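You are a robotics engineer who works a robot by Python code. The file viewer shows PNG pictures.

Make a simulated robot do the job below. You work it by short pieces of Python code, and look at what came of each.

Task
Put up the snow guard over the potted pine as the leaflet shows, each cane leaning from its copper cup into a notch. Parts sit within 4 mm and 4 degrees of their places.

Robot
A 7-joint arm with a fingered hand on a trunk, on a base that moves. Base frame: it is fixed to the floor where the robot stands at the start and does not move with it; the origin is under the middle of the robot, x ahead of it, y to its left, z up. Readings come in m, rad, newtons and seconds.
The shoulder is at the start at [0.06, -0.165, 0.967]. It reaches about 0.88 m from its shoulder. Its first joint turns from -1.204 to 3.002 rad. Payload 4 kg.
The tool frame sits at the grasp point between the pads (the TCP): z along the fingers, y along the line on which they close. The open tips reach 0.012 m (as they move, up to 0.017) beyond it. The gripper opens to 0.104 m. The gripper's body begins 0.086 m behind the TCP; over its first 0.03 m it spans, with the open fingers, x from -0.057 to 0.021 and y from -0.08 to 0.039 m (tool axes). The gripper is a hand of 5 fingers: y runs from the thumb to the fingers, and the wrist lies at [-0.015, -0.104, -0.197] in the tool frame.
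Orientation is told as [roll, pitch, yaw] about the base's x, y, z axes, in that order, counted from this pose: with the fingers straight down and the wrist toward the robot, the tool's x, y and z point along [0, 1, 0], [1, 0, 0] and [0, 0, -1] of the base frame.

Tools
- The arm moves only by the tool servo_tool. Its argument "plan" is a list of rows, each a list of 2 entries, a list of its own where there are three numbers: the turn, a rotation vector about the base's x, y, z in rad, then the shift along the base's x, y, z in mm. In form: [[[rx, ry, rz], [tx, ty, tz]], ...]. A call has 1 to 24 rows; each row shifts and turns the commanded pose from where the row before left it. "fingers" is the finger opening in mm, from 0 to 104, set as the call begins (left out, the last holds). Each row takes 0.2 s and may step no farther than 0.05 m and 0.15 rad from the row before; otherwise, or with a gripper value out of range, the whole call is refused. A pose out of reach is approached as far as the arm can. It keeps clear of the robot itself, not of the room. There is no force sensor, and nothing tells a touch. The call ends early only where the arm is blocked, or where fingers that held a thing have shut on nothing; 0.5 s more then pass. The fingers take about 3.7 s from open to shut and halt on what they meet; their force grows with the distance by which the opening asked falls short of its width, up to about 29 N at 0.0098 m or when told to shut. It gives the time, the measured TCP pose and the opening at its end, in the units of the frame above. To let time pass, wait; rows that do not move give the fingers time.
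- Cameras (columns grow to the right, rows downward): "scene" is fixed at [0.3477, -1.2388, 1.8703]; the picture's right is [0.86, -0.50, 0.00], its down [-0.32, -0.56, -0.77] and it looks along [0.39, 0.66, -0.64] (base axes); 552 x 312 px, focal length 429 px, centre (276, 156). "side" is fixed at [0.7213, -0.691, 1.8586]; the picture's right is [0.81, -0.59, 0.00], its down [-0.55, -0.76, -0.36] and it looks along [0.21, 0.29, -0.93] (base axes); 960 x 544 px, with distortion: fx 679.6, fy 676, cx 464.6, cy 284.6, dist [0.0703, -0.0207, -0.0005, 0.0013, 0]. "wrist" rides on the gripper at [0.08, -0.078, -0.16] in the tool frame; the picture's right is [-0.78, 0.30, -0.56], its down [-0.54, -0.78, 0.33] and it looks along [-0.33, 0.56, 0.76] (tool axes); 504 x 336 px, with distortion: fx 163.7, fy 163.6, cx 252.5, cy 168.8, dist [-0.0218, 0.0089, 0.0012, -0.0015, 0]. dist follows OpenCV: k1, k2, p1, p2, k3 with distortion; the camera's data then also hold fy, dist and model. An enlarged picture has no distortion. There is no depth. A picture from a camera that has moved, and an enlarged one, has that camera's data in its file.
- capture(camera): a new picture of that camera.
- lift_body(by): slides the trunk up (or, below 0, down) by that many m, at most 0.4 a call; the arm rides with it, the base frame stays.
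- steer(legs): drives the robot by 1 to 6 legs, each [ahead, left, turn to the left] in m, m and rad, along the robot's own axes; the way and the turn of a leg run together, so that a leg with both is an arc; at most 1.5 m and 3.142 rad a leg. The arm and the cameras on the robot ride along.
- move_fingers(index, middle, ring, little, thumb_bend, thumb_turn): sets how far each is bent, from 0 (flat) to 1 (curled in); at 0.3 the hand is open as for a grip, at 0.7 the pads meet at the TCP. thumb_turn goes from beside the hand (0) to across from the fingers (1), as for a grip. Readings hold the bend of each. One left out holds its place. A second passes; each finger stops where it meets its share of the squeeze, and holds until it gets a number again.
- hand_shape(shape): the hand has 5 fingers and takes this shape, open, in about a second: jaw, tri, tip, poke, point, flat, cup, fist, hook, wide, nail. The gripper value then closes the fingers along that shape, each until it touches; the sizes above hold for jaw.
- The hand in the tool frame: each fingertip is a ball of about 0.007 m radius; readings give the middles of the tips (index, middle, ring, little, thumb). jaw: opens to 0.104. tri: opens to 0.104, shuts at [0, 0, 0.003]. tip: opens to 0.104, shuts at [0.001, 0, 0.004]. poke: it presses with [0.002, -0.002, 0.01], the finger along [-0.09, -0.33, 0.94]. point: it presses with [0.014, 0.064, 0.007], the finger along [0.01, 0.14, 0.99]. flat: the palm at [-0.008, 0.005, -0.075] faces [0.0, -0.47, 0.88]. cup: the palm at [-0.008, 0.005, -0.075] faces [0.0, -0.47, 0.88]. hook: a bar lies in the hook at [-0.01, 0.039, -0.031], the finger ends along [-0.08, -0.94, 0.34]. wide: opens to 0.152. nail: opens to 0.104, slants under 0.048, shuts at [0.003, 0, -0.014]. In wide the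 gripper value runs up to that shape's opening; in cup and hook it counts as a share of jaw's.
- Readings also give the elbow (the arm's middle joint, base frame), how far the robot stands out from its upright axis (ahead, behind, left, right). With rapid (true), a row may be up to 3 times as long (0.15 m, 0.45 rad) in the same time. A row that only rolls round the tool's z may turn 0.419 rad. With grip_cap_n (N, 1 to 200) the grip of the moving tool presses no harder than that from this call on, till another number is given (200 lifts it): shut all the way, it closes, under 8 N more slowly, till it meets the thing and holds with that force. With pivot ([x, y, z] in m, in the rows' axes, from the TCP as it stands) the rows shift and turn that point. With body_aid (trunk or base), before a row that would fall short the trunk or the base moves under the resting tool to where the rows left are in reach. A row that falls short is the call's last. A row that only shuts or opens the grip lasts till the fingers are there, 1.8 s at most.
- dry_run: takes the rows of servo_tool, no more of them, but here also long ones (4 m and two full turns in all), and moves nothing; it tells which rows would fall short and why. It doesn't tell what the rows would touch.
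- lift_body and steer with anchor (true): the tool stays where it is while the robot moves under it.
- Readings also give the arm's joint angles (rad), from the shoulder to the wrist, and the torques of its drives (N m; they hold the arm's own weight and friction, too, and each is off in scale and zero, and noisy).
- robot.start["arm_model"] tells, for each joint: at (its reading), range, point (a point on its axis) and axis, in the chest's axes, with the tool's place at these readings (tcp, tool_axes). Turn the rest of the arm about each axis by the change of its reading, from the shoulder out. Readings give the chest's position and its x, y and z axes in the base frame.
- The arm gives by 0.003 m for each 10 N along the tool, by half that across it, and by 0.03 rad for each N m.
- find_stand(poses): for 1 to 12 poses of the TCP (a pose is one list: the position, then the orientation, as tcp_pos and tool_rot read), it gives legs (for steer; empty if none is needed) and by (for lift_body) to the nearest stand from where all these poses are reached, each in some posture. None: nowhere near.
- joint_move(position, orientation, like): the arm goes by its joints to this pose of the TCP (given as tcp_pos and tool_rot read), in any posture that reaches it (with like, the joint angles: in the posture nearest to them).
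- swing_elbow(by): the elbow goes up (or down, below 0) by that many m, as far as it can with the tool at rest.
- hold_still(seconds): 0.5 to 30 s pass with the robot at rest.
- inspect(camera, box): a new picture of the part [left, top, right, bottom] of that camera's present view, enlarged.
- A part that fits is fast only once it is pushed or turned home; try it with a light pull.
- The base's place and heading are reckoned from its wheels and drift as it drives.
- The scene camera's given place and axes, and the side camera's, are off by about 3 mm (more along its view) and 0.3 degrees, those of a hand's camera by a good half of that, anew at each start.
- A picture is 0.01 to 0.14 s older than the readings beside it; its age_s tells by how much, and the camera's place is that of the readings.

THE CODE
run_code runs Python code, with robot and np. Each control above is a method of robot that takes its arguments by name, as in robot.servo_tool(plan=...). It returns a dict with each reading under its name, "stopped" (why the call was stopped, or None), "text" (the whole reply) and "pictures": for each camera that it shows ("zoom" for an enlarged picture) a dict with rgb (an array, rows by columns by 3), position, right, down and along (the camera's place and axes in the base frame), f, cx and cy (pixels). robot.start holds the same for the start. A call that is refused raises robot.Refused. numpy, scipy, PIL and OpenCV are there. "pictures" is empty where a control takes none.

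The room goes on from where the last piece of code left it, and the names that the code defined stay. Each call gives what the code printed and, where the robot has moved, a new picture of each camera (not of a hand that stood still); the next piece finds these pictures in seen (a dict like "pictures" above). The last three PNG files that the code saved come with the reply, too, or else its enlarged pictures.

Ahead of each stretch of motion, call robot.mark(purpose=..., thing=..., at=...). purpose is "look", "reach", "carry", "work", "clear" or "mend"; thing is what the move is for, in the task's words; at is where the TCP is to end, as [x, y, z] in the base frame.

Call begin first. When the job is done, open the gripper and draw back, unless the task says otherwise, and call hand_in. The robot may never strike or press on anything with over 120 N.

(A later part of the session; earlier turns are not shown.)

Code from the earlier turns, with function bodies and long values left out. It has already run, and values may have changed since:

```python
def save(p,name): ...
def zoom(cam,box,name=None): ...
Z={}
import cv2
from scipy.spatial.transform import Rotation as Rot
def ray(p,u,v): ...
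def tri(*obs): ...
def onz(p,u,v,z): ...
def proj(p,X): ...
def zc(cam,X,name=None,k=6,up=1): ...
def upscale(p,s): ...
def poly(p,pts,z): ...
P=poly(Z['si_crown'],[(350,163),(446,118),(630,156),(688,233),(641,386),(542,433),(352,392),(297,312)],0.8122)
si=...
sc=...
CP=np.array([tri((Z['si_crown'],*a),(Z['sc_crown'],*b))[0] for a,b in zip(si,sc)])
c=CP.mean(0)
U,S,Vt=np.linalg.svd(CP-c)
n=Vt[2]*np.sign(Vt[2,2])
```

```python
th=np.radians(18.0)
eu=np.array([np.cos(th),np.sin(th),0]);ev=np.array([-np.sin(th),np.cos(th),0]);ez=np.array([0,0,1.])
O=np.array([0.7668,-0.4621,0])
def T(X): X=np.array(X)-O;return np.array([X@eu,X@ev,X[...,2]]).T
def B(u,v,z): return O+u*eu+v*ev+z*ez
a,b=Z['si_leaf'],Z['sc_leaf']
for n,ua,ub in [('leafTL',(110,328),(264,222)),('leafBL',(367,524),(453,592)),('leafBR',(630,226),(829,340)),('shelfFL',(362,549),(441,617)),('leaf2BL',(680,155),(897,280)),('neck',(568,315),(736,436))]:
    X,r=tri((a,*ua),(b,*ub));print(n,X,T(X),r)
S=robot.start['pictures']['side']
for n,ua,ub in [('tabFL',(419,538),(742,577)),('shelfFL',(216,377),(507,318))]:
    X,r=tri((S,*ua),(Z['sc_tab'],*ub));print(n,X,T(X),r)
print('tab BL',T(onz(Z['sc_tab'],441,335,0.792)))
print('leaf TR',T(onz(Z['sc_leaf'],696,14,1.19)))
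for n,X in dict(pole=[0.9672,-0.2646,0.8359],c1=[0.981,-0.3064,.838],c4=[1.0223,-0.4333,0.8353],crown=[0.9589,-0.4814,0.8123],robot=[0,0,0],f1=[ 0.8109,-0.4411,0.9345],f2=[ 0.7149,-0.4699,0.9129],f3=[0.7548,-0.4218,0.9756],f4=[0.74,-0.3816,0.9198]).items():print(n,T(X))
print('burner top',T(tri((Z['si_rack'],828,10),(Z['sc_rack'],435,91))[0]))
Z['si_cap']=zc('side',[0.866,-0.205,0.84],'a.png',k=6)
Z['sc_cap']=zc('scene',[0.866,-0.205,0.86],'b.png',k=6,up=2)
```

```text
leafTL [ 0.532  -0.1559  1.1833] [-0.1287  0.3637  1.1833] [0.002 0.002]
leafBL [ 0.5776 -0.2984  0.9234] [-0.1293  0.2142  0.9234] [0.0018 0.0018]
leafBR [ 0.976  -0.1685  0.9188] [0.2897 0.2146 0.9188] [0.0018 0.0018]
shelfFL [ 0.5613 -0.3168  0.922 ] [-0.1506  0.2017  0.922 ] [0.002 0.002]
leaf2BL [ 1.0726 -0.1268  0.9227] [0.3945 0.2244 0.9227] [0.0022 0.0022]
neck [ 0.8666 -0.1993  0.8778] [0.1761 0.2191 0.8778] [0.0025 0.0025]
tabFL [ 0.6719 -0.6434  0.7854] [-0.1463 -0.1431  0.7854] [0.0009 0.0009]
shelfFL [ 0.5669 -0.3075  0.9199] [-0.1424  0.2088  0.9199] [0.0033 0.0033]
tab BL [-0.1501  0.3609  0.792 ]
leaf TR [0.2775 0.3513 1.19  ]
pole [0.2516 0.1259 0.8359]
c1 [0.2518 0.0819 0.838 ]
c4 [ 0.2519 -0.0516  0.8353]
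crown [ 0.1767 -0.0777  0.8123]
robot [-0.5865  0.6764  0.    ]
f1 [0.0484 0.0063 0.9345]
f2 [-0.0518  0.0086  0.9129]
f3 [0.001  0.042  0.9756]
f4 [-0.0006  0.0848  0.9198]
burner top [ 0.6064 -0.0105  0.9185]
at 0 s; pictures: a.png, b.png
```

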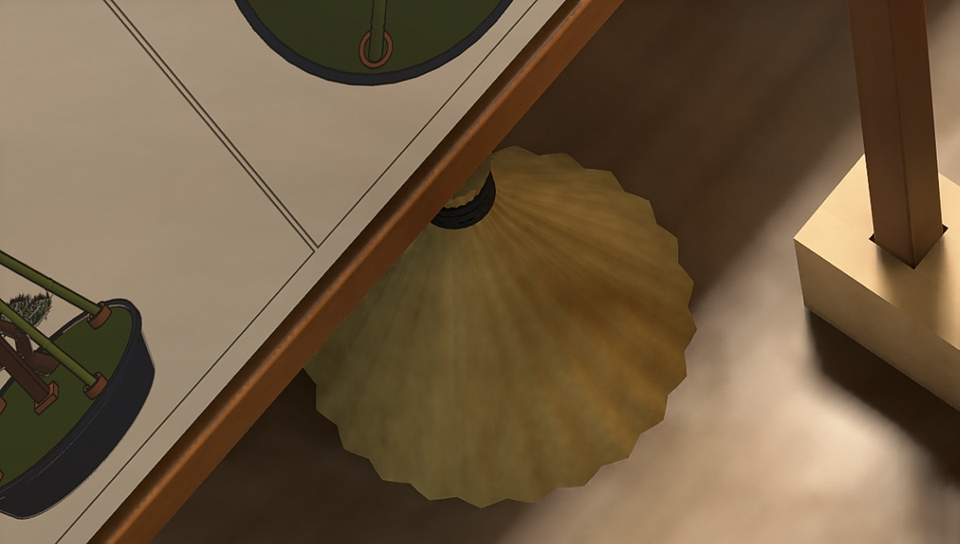

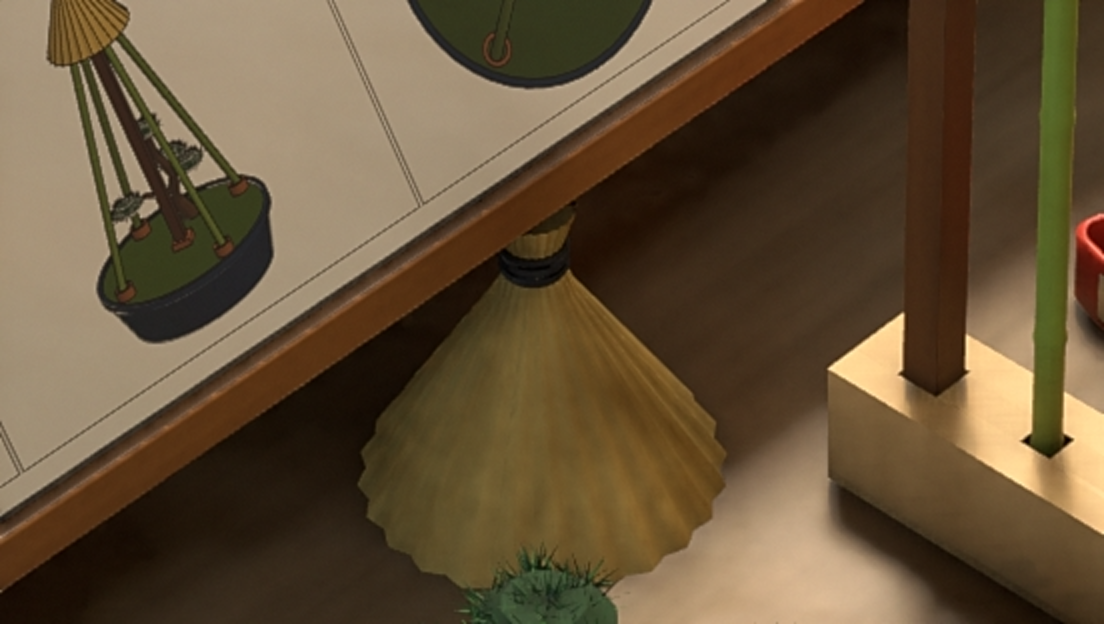

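```python
from scipy.optimize import least_squares
def circ(P):
    P=np.array(P)
    f=lambda q:np.hypot(P[:,0]-q[0],P[:,1]-q[1])-q[2]
    s=least_squares(f,[*P[:,:2].mean(0),0.02]);return s.x,np.abs(s.fun).max()
zt=0.792
c1,e=circ([onz(Z['si_cap'],*q,zt) for q in [(516,145),(566,152),(611,170),(650,200),(678,238),(694,283),(697,328),(687,376),(665,421),(629,459),(585,486),(534,503),(481,508),(429,499),(382,479),(343,448),(317,409)]]);print(c1,e,T([c1[0],c1[1],0]))
c2,e=circ([onz(Z['sc_cap'],*q,zt) for q in [(717,422),(727,455),(724,487),(712,518),(689,546),(657,568),(419,571),(388,547),(367,517),(358,485),(362,452)]]);print(c2,e,T([c2[0],c2[1],0]))
def line3(p1,a1,b1,p2,a2,b2):
    o1,d1=ray(p1,*a1);_,e1=ray(p1,*b1);n1=np.cross(d1,e1)
    out=[]
    for q in (a2,b2):
        o,d=ray(p2,*q);out.append(o+d*((o1-o)@n1)/(d@n1))
    return np.array(out)
print('shelf lower edge',T(line3(Z['si_cap'],(148,544),(623,0),Z['sc_cap'],(0,594),(864,0))))
print('shelf upper edge',T(line3(Z['si_cap'],(113,544),(594,0),Z['sc_cap'],(0,538),(790,0))))
# heights on the cap axis
def onaxis(p,u,v,xy):
    o,d=ray(p,u,v);t=((np.array(xy)-o[:2])@d[:2])/(d[:2]@d[:2]);X=o+d*t;return X[2],np.linalg.norm(X[:2]-xy)
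for q in [(571,262),(571,243),(577,208),(500,265)]:print(q,onaxis(Z['sc_cap'],*q,c2[:2]))
zoom('side',[185,250,235,290],'a.png')
zoom('side',[235,205,325,280],'b.png')
zoom('side',[180,285,260,345],'c.png')
```

```text
[ 0.8692 -0.1992  0.057 ] 0.00034321417801846943 [0.1787 0.2184 0.    ]
[ 0.8665 -0.1967  0.057 ] 0.0006061630732895965 [0.1768 0.2216 0.    ]
shelf lower edge [[-0.0445  0.2042  0.9106]
 [ 0.306   0.2045  0.9085]]
shelf upper edge [[-0.0433  0.2026  0.9314]
 [ 0.2663  0.1994  0.934 ]]
(571, 262) (np.float64(0.8753196889820807), np.float64(0.011042113961399178))
(571, 243) (np.float64(0.8827279516884274), np.float64(0.011247393696144416))
(577, 208) (np.float64(0.8961887364409902), np.float64(0.013388646347214525))
(500, 265) (np.float64(0.8753256096174855), np.float64(0.010063461733336164))
at 0 s; pictures: a.png, b.png, c.png
```

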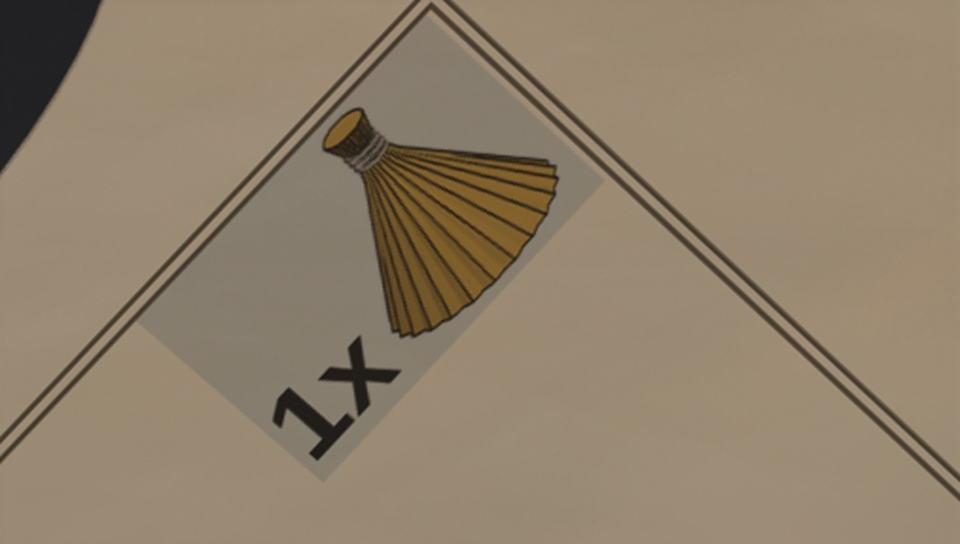

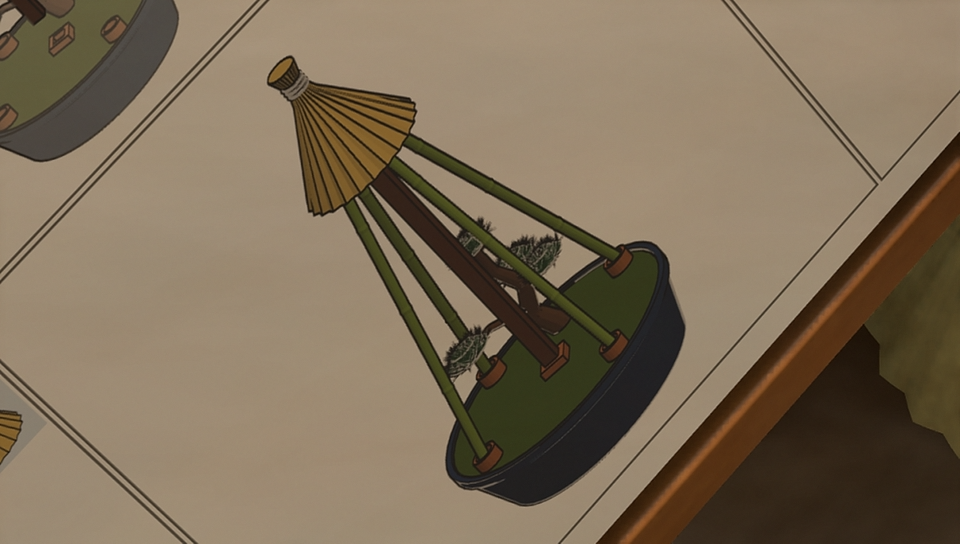

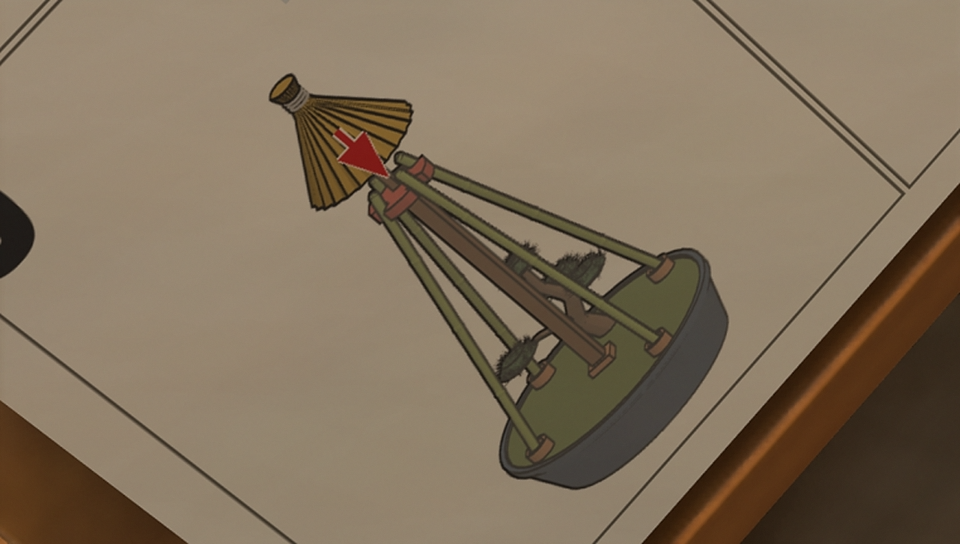

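```python
save(upscale(zoom('scene',[85,115,185,190]),2),'a.png')
zoom('side',[0,420,200,544],'b.png')
save(upscale(zoom('wrist',[190,120,390,270]),2),'c.png')
```

```text
at 0 s; pictures: a.png, b.png, c.png
```

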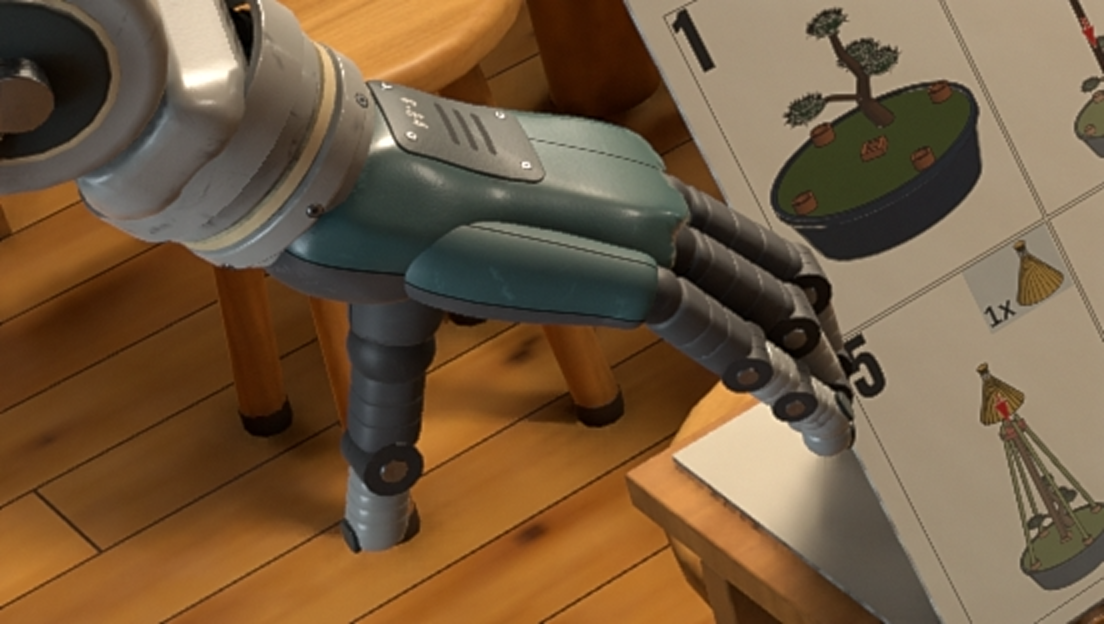

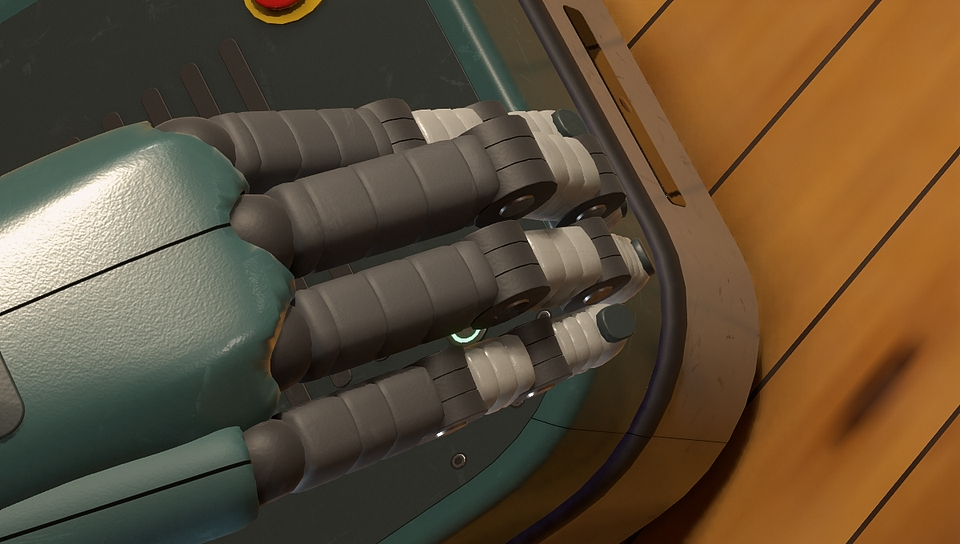

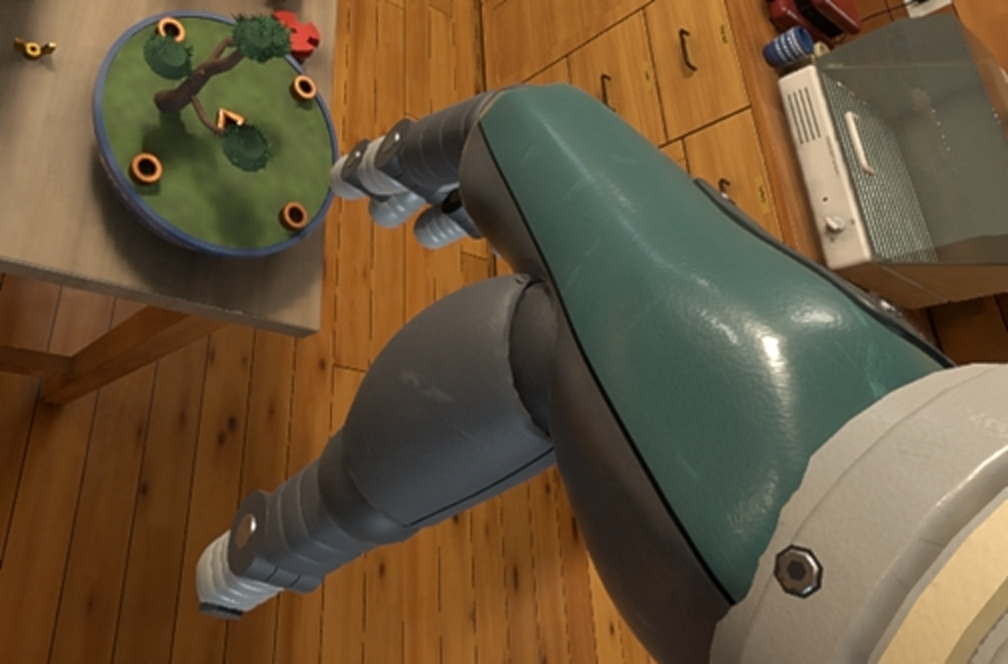

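```python
# floor map in table axes
us=np.arange(-1.4,1.4,0.005);vs=np.arange(1.2,-2.0,-0.005)
UU,VV=np.meshgrid(us,vs);X=O+UU.reshape(-1,1)*eu+VV.reshape(-1,1)*ev
ims=[]
for c in ['scene','wrist']:
    p=robot.start['pictures'][c];uv=proj(p,X).astype(np.float32);uv[((X-p['position'])@p['along'])<0.2]=-10
    im=cv2.remap(p['rgb'],uv[:,0].reshape(UU.shape),uv[:,1].reshape(UU.shape),cv2.INTER_LINEAR)
    for (u,v) in [(-0.587,0.676),(-0.6,-0.3),(-0.35,-0.6),(0.05,-0.55)]:cv2.circle(im,(int((u+1.4)/.005),int((1.2-v)/.005)),64,(0,255,255),1)
    cv2.rectangle(im,(int((1.4-.148)/.005),int((1.2-.36)/.005)),(560,int((1.2+.143)/.005)),(255,255,255),1)
    ims.append(im)
save(np.hstack(ims),'a.png')
AM=robot.start['arm_model'];q0=np.array(AM['at']);RG=np.array(AM['range']);PT=np.array(AM['point']);AX=np.array(AM['axis']);AX/=np.linalg.norm(AX,axis=1)[:,None]
Rt0=Rot.from_matrix(np.array(AM['tool_axes']).T).as_matrix();t0=np.array(AM['tcp'])
def rodr(a,t):
    K=np.array([[0,-a[2],a[1]],[a[2],0,-a[0]],[-a[1],a[0],0]]);return np.eye(3)+np.sin(t)*K+(1-np.cos(t))*K@K
def fk(q):
    R=np.eye(3);t=np.zeros(3);P=[];A=[]
    for i in range(7):
        P.append(R@PT[i]+t);A.append(R@AX[i])
        Ri=rodr(AX[i],q[i]-q0[i]);t=R@(PT[i]-Ri@PT[i])+t;R=R@Ri
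    return R@t0+t,R@Rt0,np.array(P),np.array(A)
print(fk(np.zeros(7)))
R00=np.array([[0,1,0],[1,0,0],[0,0,-1.]]).T
def rpy2R(r):return Rot.from_euler('xyz',r).as_matrix()@R00
def R2rpy(R):return Rot.from_matrix(R@R00.T).as_euler('xyz')
print([m for m in dir(robot) if not m.startswith('_')])
```

```text
(array([ 0.0246, -0.1497, -0.88  ]), array([[-0.0001,  0.7995, -0.6007],
       [ 1.    , -0.0021, -0.003 ],
       [-0.0037, -0.6007, -0.7995]]), array([[ 0.0587, -0.0914,  0.0003],
       [ 0.0587, -0.1614,  0.0006],
       [ 0.0588, -0.1617, -0.1014],
       [ 0.0791, -0.1627, -0.3393],
       [ 0.0593, -0.1631, -0.4418],
       [ 0.0596, -0.1639, -0.6594],
       [ 0.0597, -0.1641, -0.7145]]), array([[ 0.    , -1.    ,  0.0037],
       [-1.    ,  0.    , -0.0014],
       [ 0.0013, -0.0038, -1.    ],
       [ 0.0001, -1.    ,  0.0037],
       [ 0.0013, -0.0037, -1.    ],
       [ 0.0001, -1.    ,  0.0038],
       [ 0.0014, -0.0037, -1.    ]]))
['Refused', 'start']
at 0 s; pictures: a.png
```

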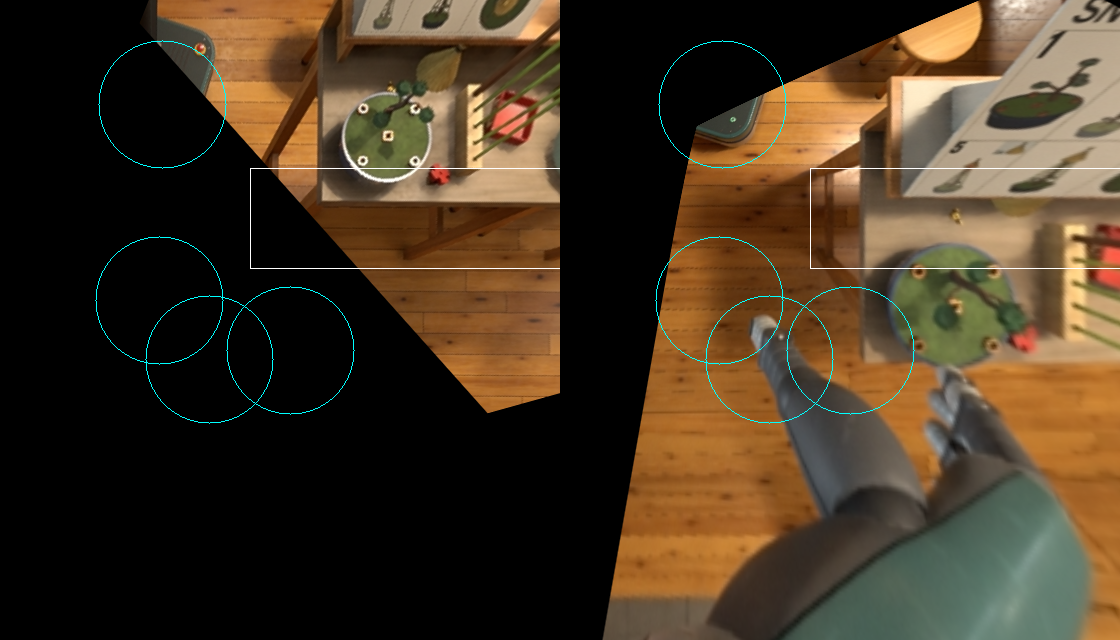

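```python
def rectify(p,C,half=0.02,res=0.0001,e1=None,e2=None):
    e1=np.array([1.,0,0]) if e1 is None else e1; e2=np.array([0,1.,0]) if e2 is None else e2
    n=int(round(half/res));g=np.arange(-n,n+1)*res
    A,Bb=np.meshgrid(g,-g);X=np.array(C)+A.reshape(-1,1)*e1+Bb.reshape(-1,1)*e2
    uv=proj(p,X).astype(np.float32)
    return cv2.remap(p['rgb'],uv[:,0].reshape(A.shape),uv[:,1].reshape(A.shape),cv2.INTER_CUBIC),n
def ringfit(p,C,ri=0.0082,ro=0.0120,half=0.024):
    res=0.0001;im,n=rectify(p,C,half,res)
    f=im.astype(np.float32);g=cv2.GaussianBlur(f[...,0],(0,0),1.5)
    m=int(ro/res)+8;yy,xx=np.mgrid[-m:m+1,-m:m+1];rr=np.hypot(xx,yy)*res
    d=lambda r:(rr-r)*np.exp(-(rr-r)**2/(2*0.0003**2))
    t=(d(ri)/ri-d(ro)/ro).astype(np.float32);t-=t.mean()
    s=cv2.matchTemplate(g,t,cv2.TM_CCORR);j,i=np.unravel_index(s.argmax(),s.shape)
    X=np.array(C)+np.array([(i+m-n)*res,-(j+m-n)*res,0])
    for r in (ri,ro):cv2.circle(im,(int(i+m),int(j+m)),int(r/res),(0,255,255),1)
    return proj(p,X)[0],X,cv2.resize(im,(240,240),interpolation=cv2.INTER_AREA)
CUP={'BL':np.array([0.678,-0.4163,0.861]),'BR':np.array([0.8118,-0.3737,0.861]),'FR':np.array([0.855,-0.5071,0.861]),'FL':np.array([0.7209,-0.5503,0.861])}
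OBS=[]  # (view name, point name, picture meta, uv)
def meta(p):return {k:v for k,v in p.items() if k!='rgb'}
rows=[]
for cam,vn in [('side','side'),('scene','scene'),('wrist','w_start')]:
    row=[]
    for n,C in CUP.items():
        p=zc(cam,C,k=8 if cam!='wrist' else 14);uv,X,im=ringfit(p,C);OBS.append((vn,n,meta(p),uv));row.append(im);print(cam,n,X)
    rows.append(np.hstack(row))
save(np.vstack(rows),'a.png')
p=zc('side',[0.9606,-0.4825,0.8122],k=30)
save((255*(p['rgb']/255.)**0.45).astype(np.uint8),'b.png')
```

```text
side BL [ 0.6797 -0.4174  0.861 ]
side BR [ 0.8137 -0.3744  0.861 ]
side FR [ 0.8568 -0.5082  0.861 ]
side FL [ 0.7228 -0.5513  0.861 ]
scene BL [ 0.6768 -0.414   0.861 ]
scene BR [ 0.8111 -0.3715  0.861 ]
scene FR [ 0.8535 -0.5058  0.861 ]
scene FL [ 0.7193 -0.5484  0.861 ]
wrist BL [ 0.6715 -0.4061  0.861 ]
wrist BR [ 0.8021 -0.3638  0.861 ]
wrist FR [ 0.8441 -0.4959  0.861 ]
wrist FL [ 0.7134 -0.5391  0.861 ]
at 0 s; pictures: a.png, b.png
```

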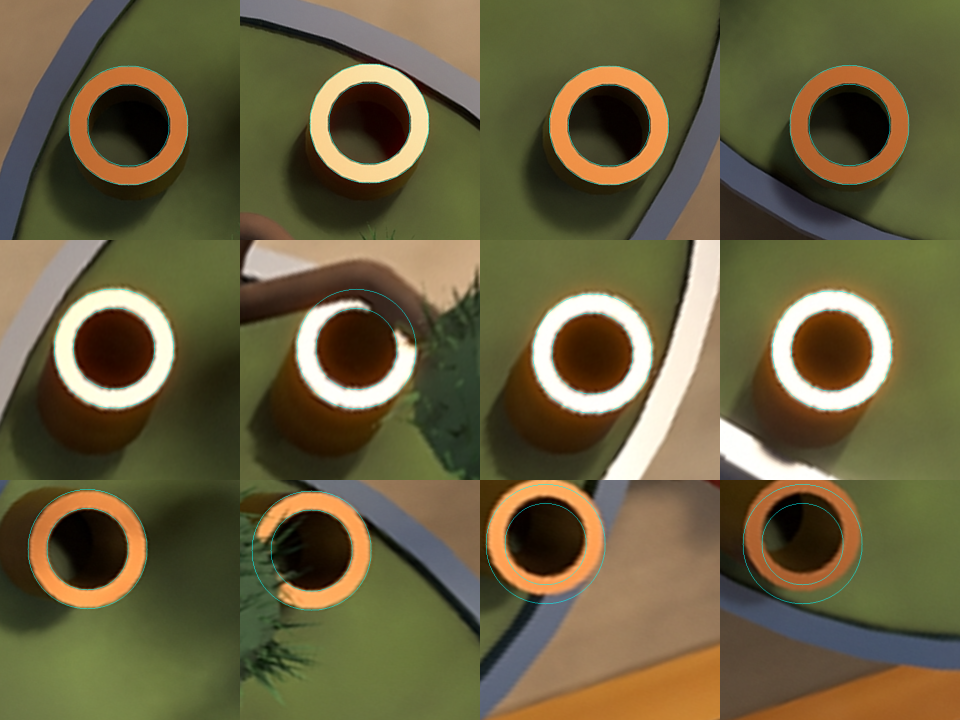

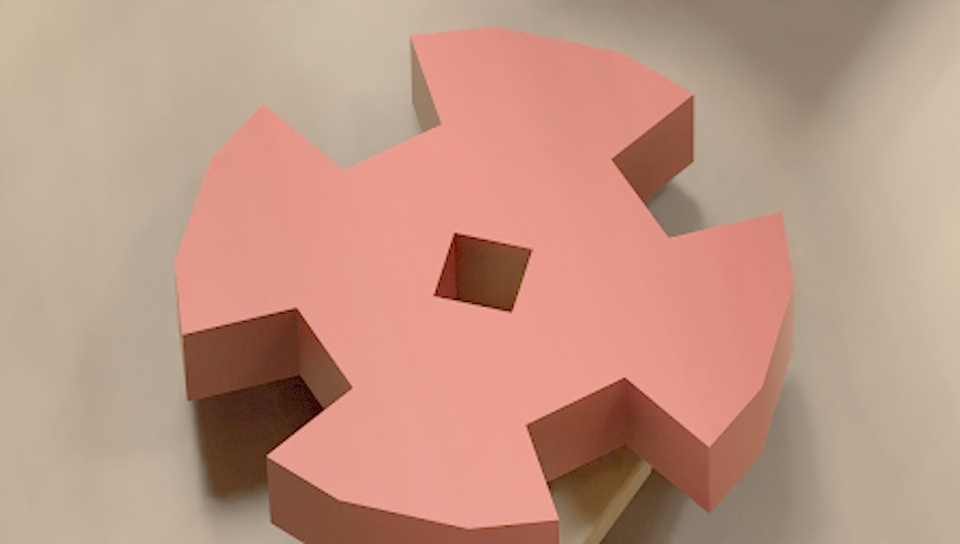

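```python
OBS=[o for o in OBS if o[0]!='w_start']
row=[]
for n,C in CUP.items():
    C2=C+[-0.008,0.011,0];p=zc('wrist',C2,k=14);uv,X,im=ringfit(p,C2);OBS.append(('w_start',n,meta(p),uv));row.append(im);print(n,X)
save(np.hstack(row),'a.png')
TOP={'pt':np.array([0.9706,-0.2579,1.1609]),'c1':np.array([0.9877,-0.2917,1.1123]),'c2':np.array([0.991,-0.3584,1.1129]),'c3':np.array([1.0217,-0.3941,1.1098]),'c4':np.array([1.0131,-0.4239,1.1113])}
def crop(p,uv,half,size=240):
    # resampled window with its own intrinsics
    s=size/(2*half);q=dict(p)
    M=np.array([[s,0,size/2-s*uv[0]],[0,s,size/2-s*uv[1]]])
    q['rgb']=cv2.warpAffine(p['rgb'],M,(size,size),flags=cv2.INTER_CUBIC)
    q['f']=p['f']*s;q['cx']=p['cx']*s+M[0,2];q['cy']=p['cy']*s+M[1,2]
    return q
def win(cam,X,r=0.02,size=240,k=None):
    p=zc(cam,X,k=k or (8 if cam!='wrist' else 12));d=(np.array(X)-p['position'])@p['along']
    return crop(p,proj(p,np.array(X))[0],p['f']*r/d,size)
def grid(im,step=40):
    im=im.copy()
    for y in range(0,im.shape[0],step):
        for x in range(0,im.shape[1],step): im[max(y-1,0):y+1,max(x-1,0):x+1]=(0,255,255)
    return im
W={}
rows=[]
for cam in ['side','scene','wrist']:
    row=[]
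    for n,X in TOP.items():
        W[cam,n]=win(cam,X+([0,0.008,-0.005] if cam=='wrist' else 0),0.015,200);row.append(W[cam,n]['rgb'])
    rows.append(np.hstack(row))
save(np.vstack(rows),'b.png')
```

```text
BL [ 0.6716 -0.406   0.861 ]
BR [ 0.8021 -0.3638  0.861 ]
FR [ 0.8441 -0.4944  0.861 ]
FL [ 0.7135 -0.5369  0.861 ]
at 0 s; pictures: a.png, b.png
```

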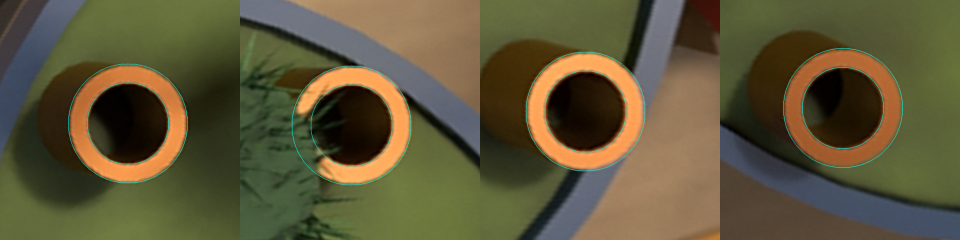

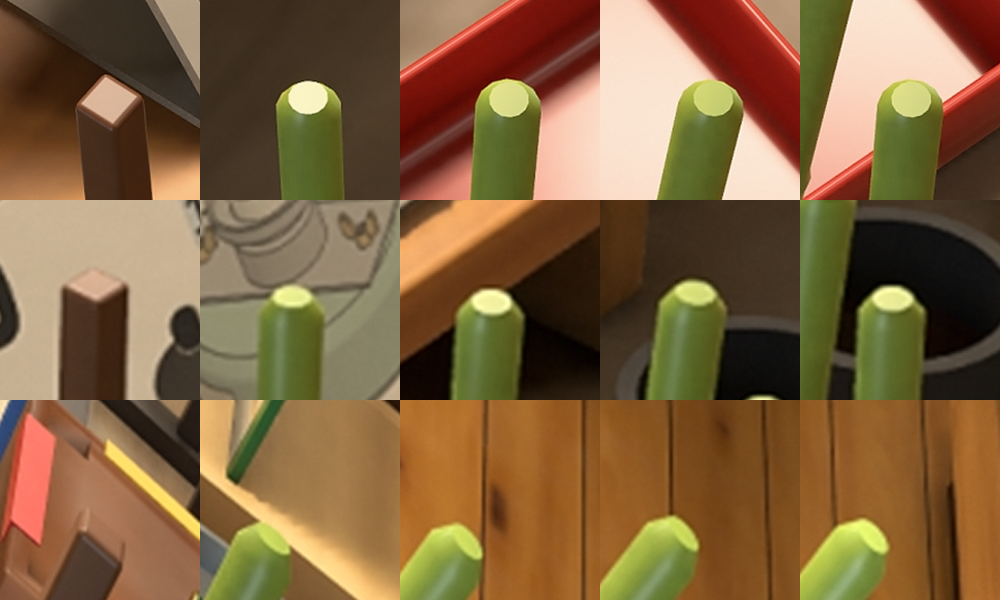

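```python
pts={'side':[(109,99),(308,98),(509,99),(712,99),(910,99)],'scene':[(95,283),(292,296),(491,302),(694,293),(891,298)],'wrist':[(102,533),(275,541),(468,542),(684,533),(874,536)]}
for j,cam in enumerate(['side','scene','wrist']):
    for i,n in enumerate(TOP):
        u,v=pts[cam][i];OBS.append((cam if cam!='wrist' else 'w_start',n,meta(W[cam,n]),np.array([u-200*i,v-200*j],float)))
for n in list(CUP)+list(TOP):
    X,r=tri(*[(o[2],*o[3]) for o in OBS if o[1]==n]);print(n,X,r)
def leg(p0,h0,p1,h1):
    d=np.array(p1[:2])-np.array(p0[:2]);dh=h1-h0;hm=h0+dh/2
    k=1 if abs(dh)<1e-6 else (dh/2)/np.sin(dh/2)
    return [float(k*(d[0]*np.cos(hm)+d[1]*np.sin(hm))),float(k*(-d[0]*np.sin(hm)+d[1]*np.cos(hm))),float(dh)]
legs=[leg([0,0],0,B(-0.62,-0.15,0),th),leg(B(-0.62,-0.15,0),th,B(0.035,-0.53,0),th+np.pi/2)]
print(legs)
robot.mark(purpose='reach',thing='pole',at=B(0.47,-0.08,1.203).tolist())
r=robot.steer(legs=legs);print(r['text']);print(B(0.035,-0.53,0),th+np.pi/2)
```

```text
BL [ 0.6789 -0.4095  0.8508] [0.0049 0.0031 0.0026]
BR [ 0.8145 -0.3659  0.8493] [0.0045 0.0036 0.0026]
FR [ 0.8584 -0.5006  0.848 ] [0.0051 0.0036 0.0027]
FL [ 0.7227 -0.5442  0.8492] [0.0053 0.0033 0.0029]
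pt [ 0.9744 -0.2515  1.1545] [0.0025 0.0043 0.0025]
c1 [ 0.993  -0.283   1.1012] [0.0028 0.0043 0.0025]
c2 [ 0.9966 -0.3502  1.1008] [0.0031 0.0042 0.0024]
c3 [ 1.0271 -0.3878  1.1004] [0.0033 0.0042 0.0024]
c4 [ 1.0186 -0.4172  1.1005] [0.0034 0.0042 0.0025]
[[0.09656607429392529, -0.8248954132546849, 0.3141592653589793], [0.21598449493429825, -0.8128870991163589, 1.5707963267948966]]
time: 11.2
tcp_pos: [1.2726, -0.4296, 1.2013]
tool_rot: [0.003, 0.004, 1.843]
grip_width: 0.1039
shape: jaw
bend: [0.3, 0.3, 0.3, 0.3, 0.3, 0.97]
fingertips: [[0.0061, 0.0576, 0.0024], [-0.0111, 0.0591, 0.0039], [-0.0282, 0.0592, 0.0], [-0.0431, 0.0576, -0.0197], [-0.0001, -0.0591, 0.0018]]
joint angles: [-0.106, 2.285, 0.611, 1.059, 2.135, -1.593, -0.044]
joint torques: [8.01, 12.48, 5.35, -2.82, 0.11, 0.81, -0.16]
elbow: [1.3457, -0.7737, 1.1967]
trunk travel left (down, up): [-0.462, 0.448]
robot x, y, heading: [0.9759, -0.9799, 1.843]
stands out: [0.527, 0.24, 0.24, 0.503]
chest position: [0.9774, -0.9768, 0.9675]
chest axes: [[-0.2681, 0.9634, -0.0019], [-0.9634, -0.2681, 0.0043], [0.0037, 0.0029, 1.0]]
cut short: leg 2
[ 0.9639 -0.9553  0.    ] 1.8849555921538759
at 11 s; pictures: scene, wrist, side
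```

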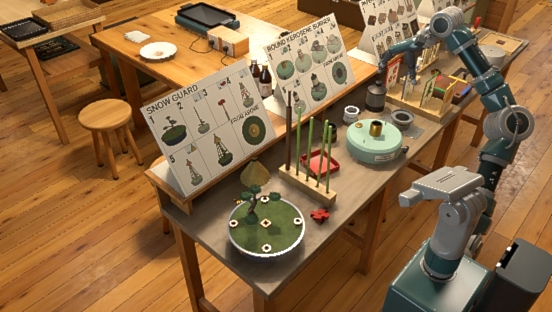

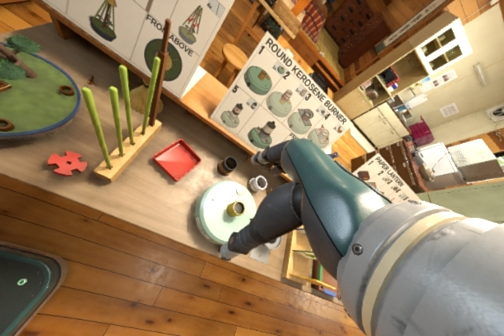

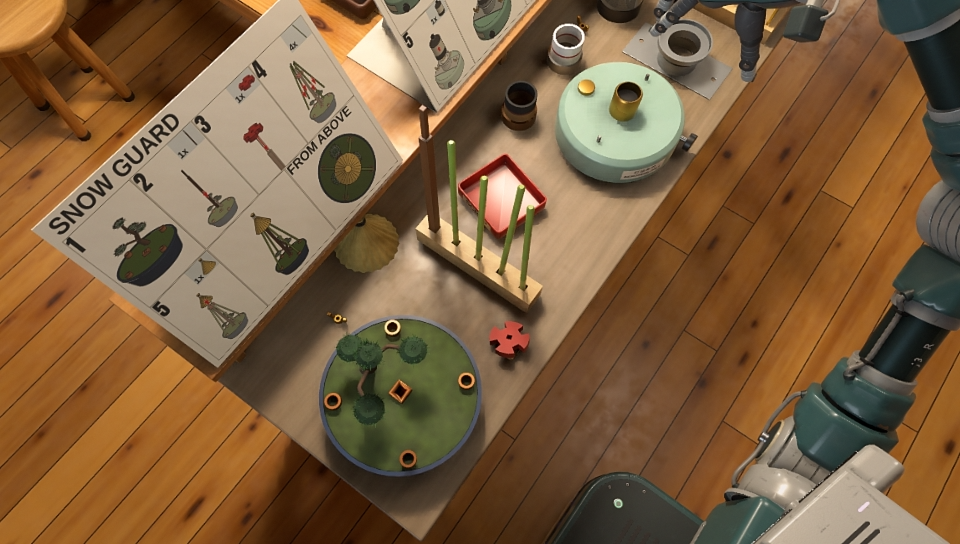

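```python
print(r['stopped'],{k:v for k,v in r.items() if 'cut' in k})
last=r
rows=[];row=[]
for n,C in CUP.items():
    try:
        p=win('wrist',C,0.05,200,k=8);row.append(p['rgb']);W['w1',n]=p
    except Exception as e: print(e)
W['w1','cr']=win('wrist',[0.9589,-0.4814,0.8123],0.05,200,k=8);row.append(W['w1','cr']['rgb'])
rows.append(np.hstack(row));row=[]
for n,X in TOP.items():
    W['w1',n]=win('wrist',X,0.04,200,k=6);row.append(W['w1',n]['rgb'])
rows.append(np.hstack(row))
save(np.vstack(rows),'a.png')
for n,C in CUP.items():
    print(n,ringfit(zc('side',C,k=8),C)[1])
```

```text
None {'cut short': 'leg 2'}
BL [ 0.6798 -0.4174  0.861 ]
BR [ 0.8137 -0.3744  0.861 ]
FR [ 0.8568 -0.5082  0.861 ]
FL [ 0.7228 -0.5513  0.861 ]
at 11 s; pictures: a.png
```

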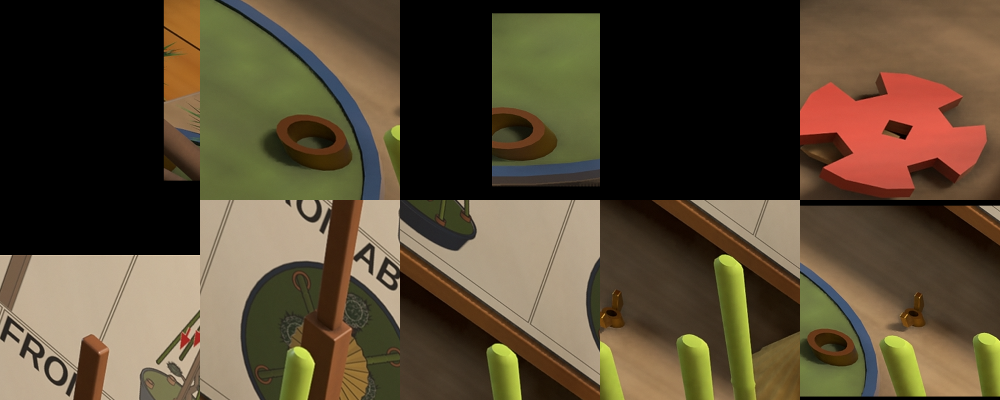

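```python
def recentre(p,u,v,X):
    o,d=ray(p,u,v);return o+d*((np.array(X)-o)@d)
g={'pt':(93,141),'c1':(99,152),'c2':(102,149),'c3':(91,141),'c4':(97,141)}
row=[]
for n,X in TOP.items():
    W['w1b',n]=win('wrist',recentre(W['w1',n],*g[n],X),0.015,200,k=10);row.append(W['w1b',n]['rgb'])
save(np.hstack(row),'a.png')
W['w1b','cr']=win('wrist',recentre(W['w1','cr'],97,130,[0.9589,-0.4814,0.8123]),0.055,800,k=6);save(W['w1b','cr'],'b.png')
W['w1b','pot']=upscale(zoom('wrist',[0,50,110,150]),2);save(W['w1b','pot'],'c.png')
```

```text
at 11 s; pictures: a.png, b.png, c.png
```

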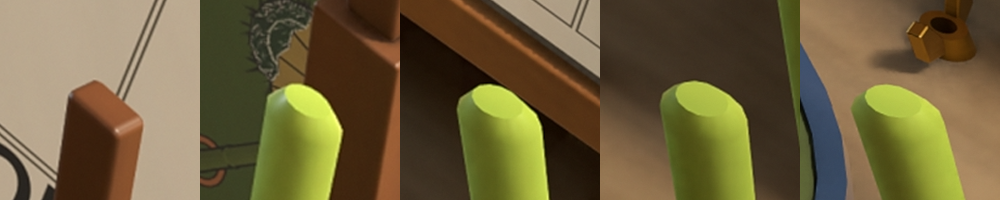

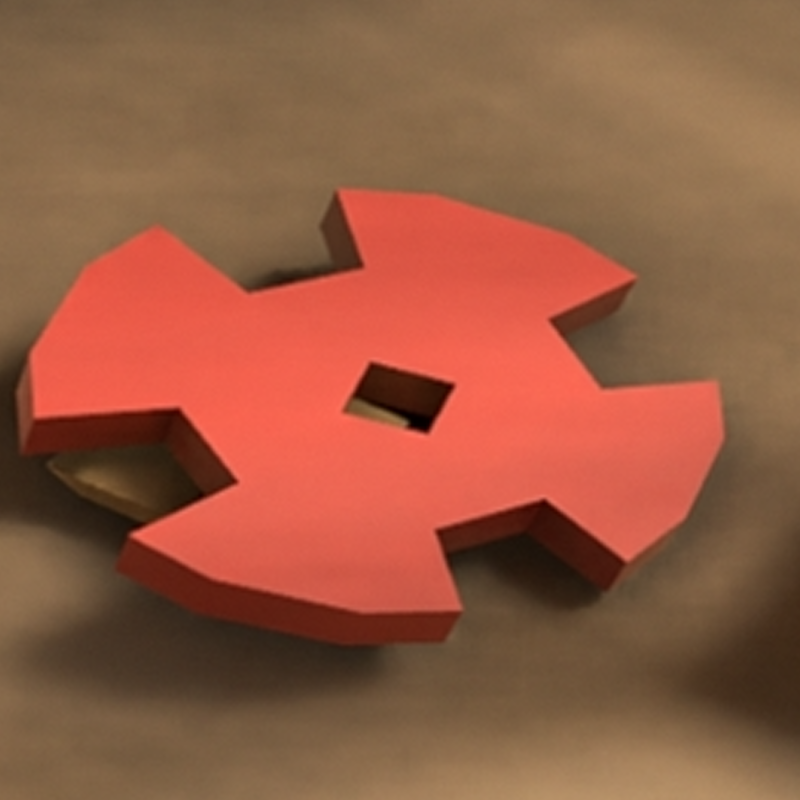

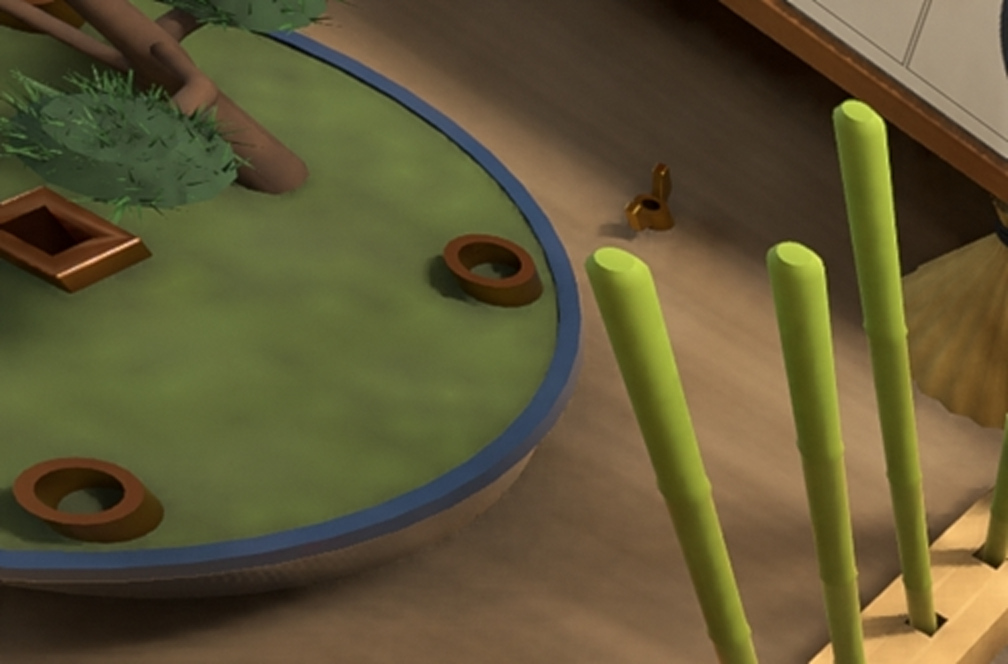

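```python
for i,(n,uv) in enumerate(zip(TOP,[(106,107),(308,102),(496,101),(700,99),(894,100)])):
    OBS.append(('w1',n,meta(W['w1b',n]),np.array([uv[0]-200*i,uv[1]],float)))
OBS.append(('w1','BR',meta(W['w1b','pot']),np.array([489.5,261.])))
OBS.append(('w1','FR',meta(W['w1b','pot']),np.array([79.,490.5])))
wc=np.array([(249,293),(363,267),(549,319),(600,389),(545,499),(437,530),(238,483),(180,408),(157,225),(338,189),(637,276),(717,380),(627,562),(462,609),(133,534),(35,418),(371,362),(456,383),(429,434),(342,412)],float)
pp=proj(W['w1b','cr'],CP);pp+=wc.mean(0)-pp.mean(0)
for i in range(20):
    j=np.linalg.norm(wc-pp[i],axis=1).argmin()
    if 8<=i<16:
        OBS+= [('side','k%d'%i,meta(Z['si_crown']),np.array(si[i],float)),('scene','k%d'%i,meta(Z['sc_crown']),np.array(sc[i],float)),('w1','k%d'%i,meta(W['w1b','cr']),wc[j])]
def camR(p):return Rot.from_matrix(np.array([p['right'],p['down'],p['along']]).T).as_matrix()
rv=lambda w:Rot.from_rotvec(w).as_matrix()
PIV=np.array([0.85,-0.42,0])
def corr(view,p,P):
    R=p['_R'] if '_R' in p else camR(p);t=np.array(p['position'],float)
    key=view if view in('side','scene') else 'wrist'
    c=P[key];t=t+R@c[:3];R=R@rv(c[3:])
    if key=='wrist' and view in P:
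        c=P[view];tcp=t+R@TCPC;Rn=rv(c[3:]);t=tcp+c[:3]+Rn@(t-tcp);R=Rn@R
    if view in('side','scene','w_start'):
        c=P['odo'];Rz=rv([0,0,c[2]]);t=PIV+Rz@(t-PIV)+[c[0],c[1],0];R=Rz@R
    q=dict(p);q.pop('_R',None);q.update(position=t,right=R[:,0],down=R[:,1],along=R[:,2]);return q
w0=robot.start['pictures']['wrist'];TCPC=camR(w0).T@(np.array(robot.start['tcp_pos'])-w0['position'])
def BA(verbose=True):
    global PAR,LM
    names=sorted({o[1] for o in OBS});views=sorted({o[0] for o in OBS}-{'side','scene'})
    for o in OBS:o[2].setdefault('_R',camR(o[2]))
    blocks=[('side',[.003,.003,.005,.004,.004,.004]),('scene',[.003,.003,.005,.004,.004,.004]),('wrist',[.0017,.0017,.0025,.003,.003,.003]),('odo',[.05,.05,.05])]+[(v,[.0006]*3+[.002]*3) for v in views]
    sig=np.concatenate([b[1] for b in blocks]);nb=len(sig)
    X0=np.array([tri(*[(o[2],*o[3]) for o in OBS if o[1]==n])[0] for n in names])
    def unpack(x):
        P={};k=0
        for n,s in blocks:P[n]=x[k:k+len(s)]*np.array(s);k+=len(s)
        return P,dict(zip(names,X0+0.001*x[nb:].reshape(-1,3)))
    def f(x):
        P,L=unpack(x);res=[x[:nb]]
        for v,n,p,uv in OBS:
            q=corr(v,p,P);d=(L[n]-q['position'])@q['along']
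            res.append((proj(q,L[n])[0]-uv)/q['f']*d/0.0002)
        zz=np.array([L[n][2] for n in CUP]);res.append((zz-zz.mean())/0.0003)
        return np.concatenate(res)
    s=least_squares(f,np.zeros(nb+X0.size),loss='soft_l1',f_scale=2);PAR,LM=unpack(s.x)
    if verbose:
        for k,v in PAR.items():print(k,v)
        rr=s.fun[nb:nb+2*len(OBS)].reshape(-1,2)*0.2;print('rms mm',np.sqrt((rr**2).mean()),[(OBS[i][0],OBS[i][1],rr[i]) for i in np.argsort(-np.linalg.norm(rr,axis=1))[:3]])
        for n in names:
            if n[0]!='k':print(n,LM[n])
BA()
```

```text
side [-0.0005 -0.0006  0.0051  0.0022 -0.0005  0.0027]
scene [ 0.0028  0.0017  0.0013 -0.0022 -0.0004 -0.0019]
wrist [ 0.0002  0.0001 -0.0028 -0.0003  0.0043  0.0007]
odo [ 0.0013 -0.0109 -0.0215]
w1 [-0.      0.      0.0001  0.0013 -0.0002  0.    ]
w_start [-0.0001  0.     -0.     -0.0005  0.0003 -0.0008]
rms mm 0.07247592843934092 [('w1', 'c1', array([-0.2812,  0.0256])), ('w_start', 'c1', array([-0.1903, -0.1865])), ('w_start', 'FR', array([0.133 , 0.1465]))]
BL [ 0.6826 -0.4169  0.847 ]
BR [ 0.819  -0.3765  0.8467]
FL [ 0.7229 -0.5533  0.8471]
FR [ 0.8592 -0.5129  0.8471]
c1 [ 0.9981 -0.2982  1.1008]
c2 [ 0.9997 -0.3659  1.1009]
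c3 [ 1.029  -0.4042  1.1009]
c4 [ 1.0199 -0.4333  1.1011]
pt [ 0.9799 -0.2666  1.1543]
at 11 s; pictures: none, as the robot has not moved
```

```python
def setframe():
    global O,eu,ev,th
    C=np.array([LM[n] for n in ['BL','BR','FR','FL']]);O=C.mean(0)*[1,1,0]
    d=(C[1]-C[0])+(C[2]-C[3]);e=(C[0]-C[3])+(C[1]-C[2]);th=(np.arctan2(d[1],d[0])+np.arctan2(e[1],e[0])-np.pi/2)/2
    eu=np.array([np.cos(th),np.sin(th),0]);ev=np.array([-np.sin(th),np.cos(th),0])
setframe();print(O,np.degrees(th))
def show(r):
    global last
    last=r
    print('t',r['time'],'stopped',r['stopped'],'tcp',r['tcp_pos'],'T',T(r['tcp_pos']),'rot',r['tool_rot'],'w',r['grip_width'])
    print(' q',r['joint angles'],'elbow',T(r['elbow']),'tau',r['joint torques'])
    print(' tips',r['fingertips'],'bend',r['bend'])
    known=set(robot.start)
    ex={k:v for k,v in r.items() if k not in known}
    if ex:print(' extra',ex)
robot.mark(purpose='reach',thing='pole',at=(LM['pt']+[0,0,-0.02]).tolist())
show(robot.lift_body(by=0.26,anchor=True))
show(robot.hand_shape(shape='tip'))
print(last['chest position'],last['chest axes'])
save(upscale(zc('scene',np.array(last['tcp_pos'])+[0,0,0.04],k=5),2),'a.png')
save(upscale(zoom('wrist',[190,120,390,270]),2),'b.png')
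```

```text
[ 0.7709 -0.4649  0.    ] 16.446381256492966
t 15.4 stopped None tcp [1.2736, -0.43, 1.2008] T [ 0.492  -0.1088  1.2008] rot [0.003, 0.002, 1.842] w 0.1039
 q [0.278, 1.56, 0.283, 1.824, 1.538, -1.491, 0.25] elbow [ 0.5568 -0.4821  1.2318] tau [7.09, 14.12, 6.99, -0.51, -0.12, 0.73, -0.13]
 tips [[0.0061, 0.0576, 0.0024], [-0.0111, 0.0591, 0.0039], [-0.0282, 0.0592, 0.0], [-0.0431, 0.0576, -0.0197], [-0.0001, -0.0591, 0.0018]] bend [0.3, 0.3, 0.3, 0.3, 0.3, 0.97]
t 16.4 stopped None tcp [1.2737, -0.4303, 1.2011] T [ 0.492  -0.1092  1.2011] rot [0.003, 0.002, 1.842] w 0.0981
 q [0.278, 1.562, 0.281, 1.822, 1.539, -1.491, 0.25] elbow [ 0.5544 -0.4834  1.2302] tau [7.41, 14.83, 6.88, -0.84, -0.1, 0.84, -0.13]
 tips [[-0.0001, 0.058, 0.002], [-0.0084, -0.0038, -0.0459], [-0.0247, -0.0082, -0.0533], [-0.0359, -0.0095, -0.0555], [-0.0001, -0.0591, 0.0018]] bend [0.31, 0.92, 0.94, 0.92, 0.33, 0.97]
[0.9781, -0.9783, 1.2252] [[-0.2677, 0.9635, -0.0012], [-0.9635, -0.2677, 0.0041], [0.0037, 0.0023, 1.0]]
at 18 s; pictures: scene, wrist, side, a.png, b.png
```

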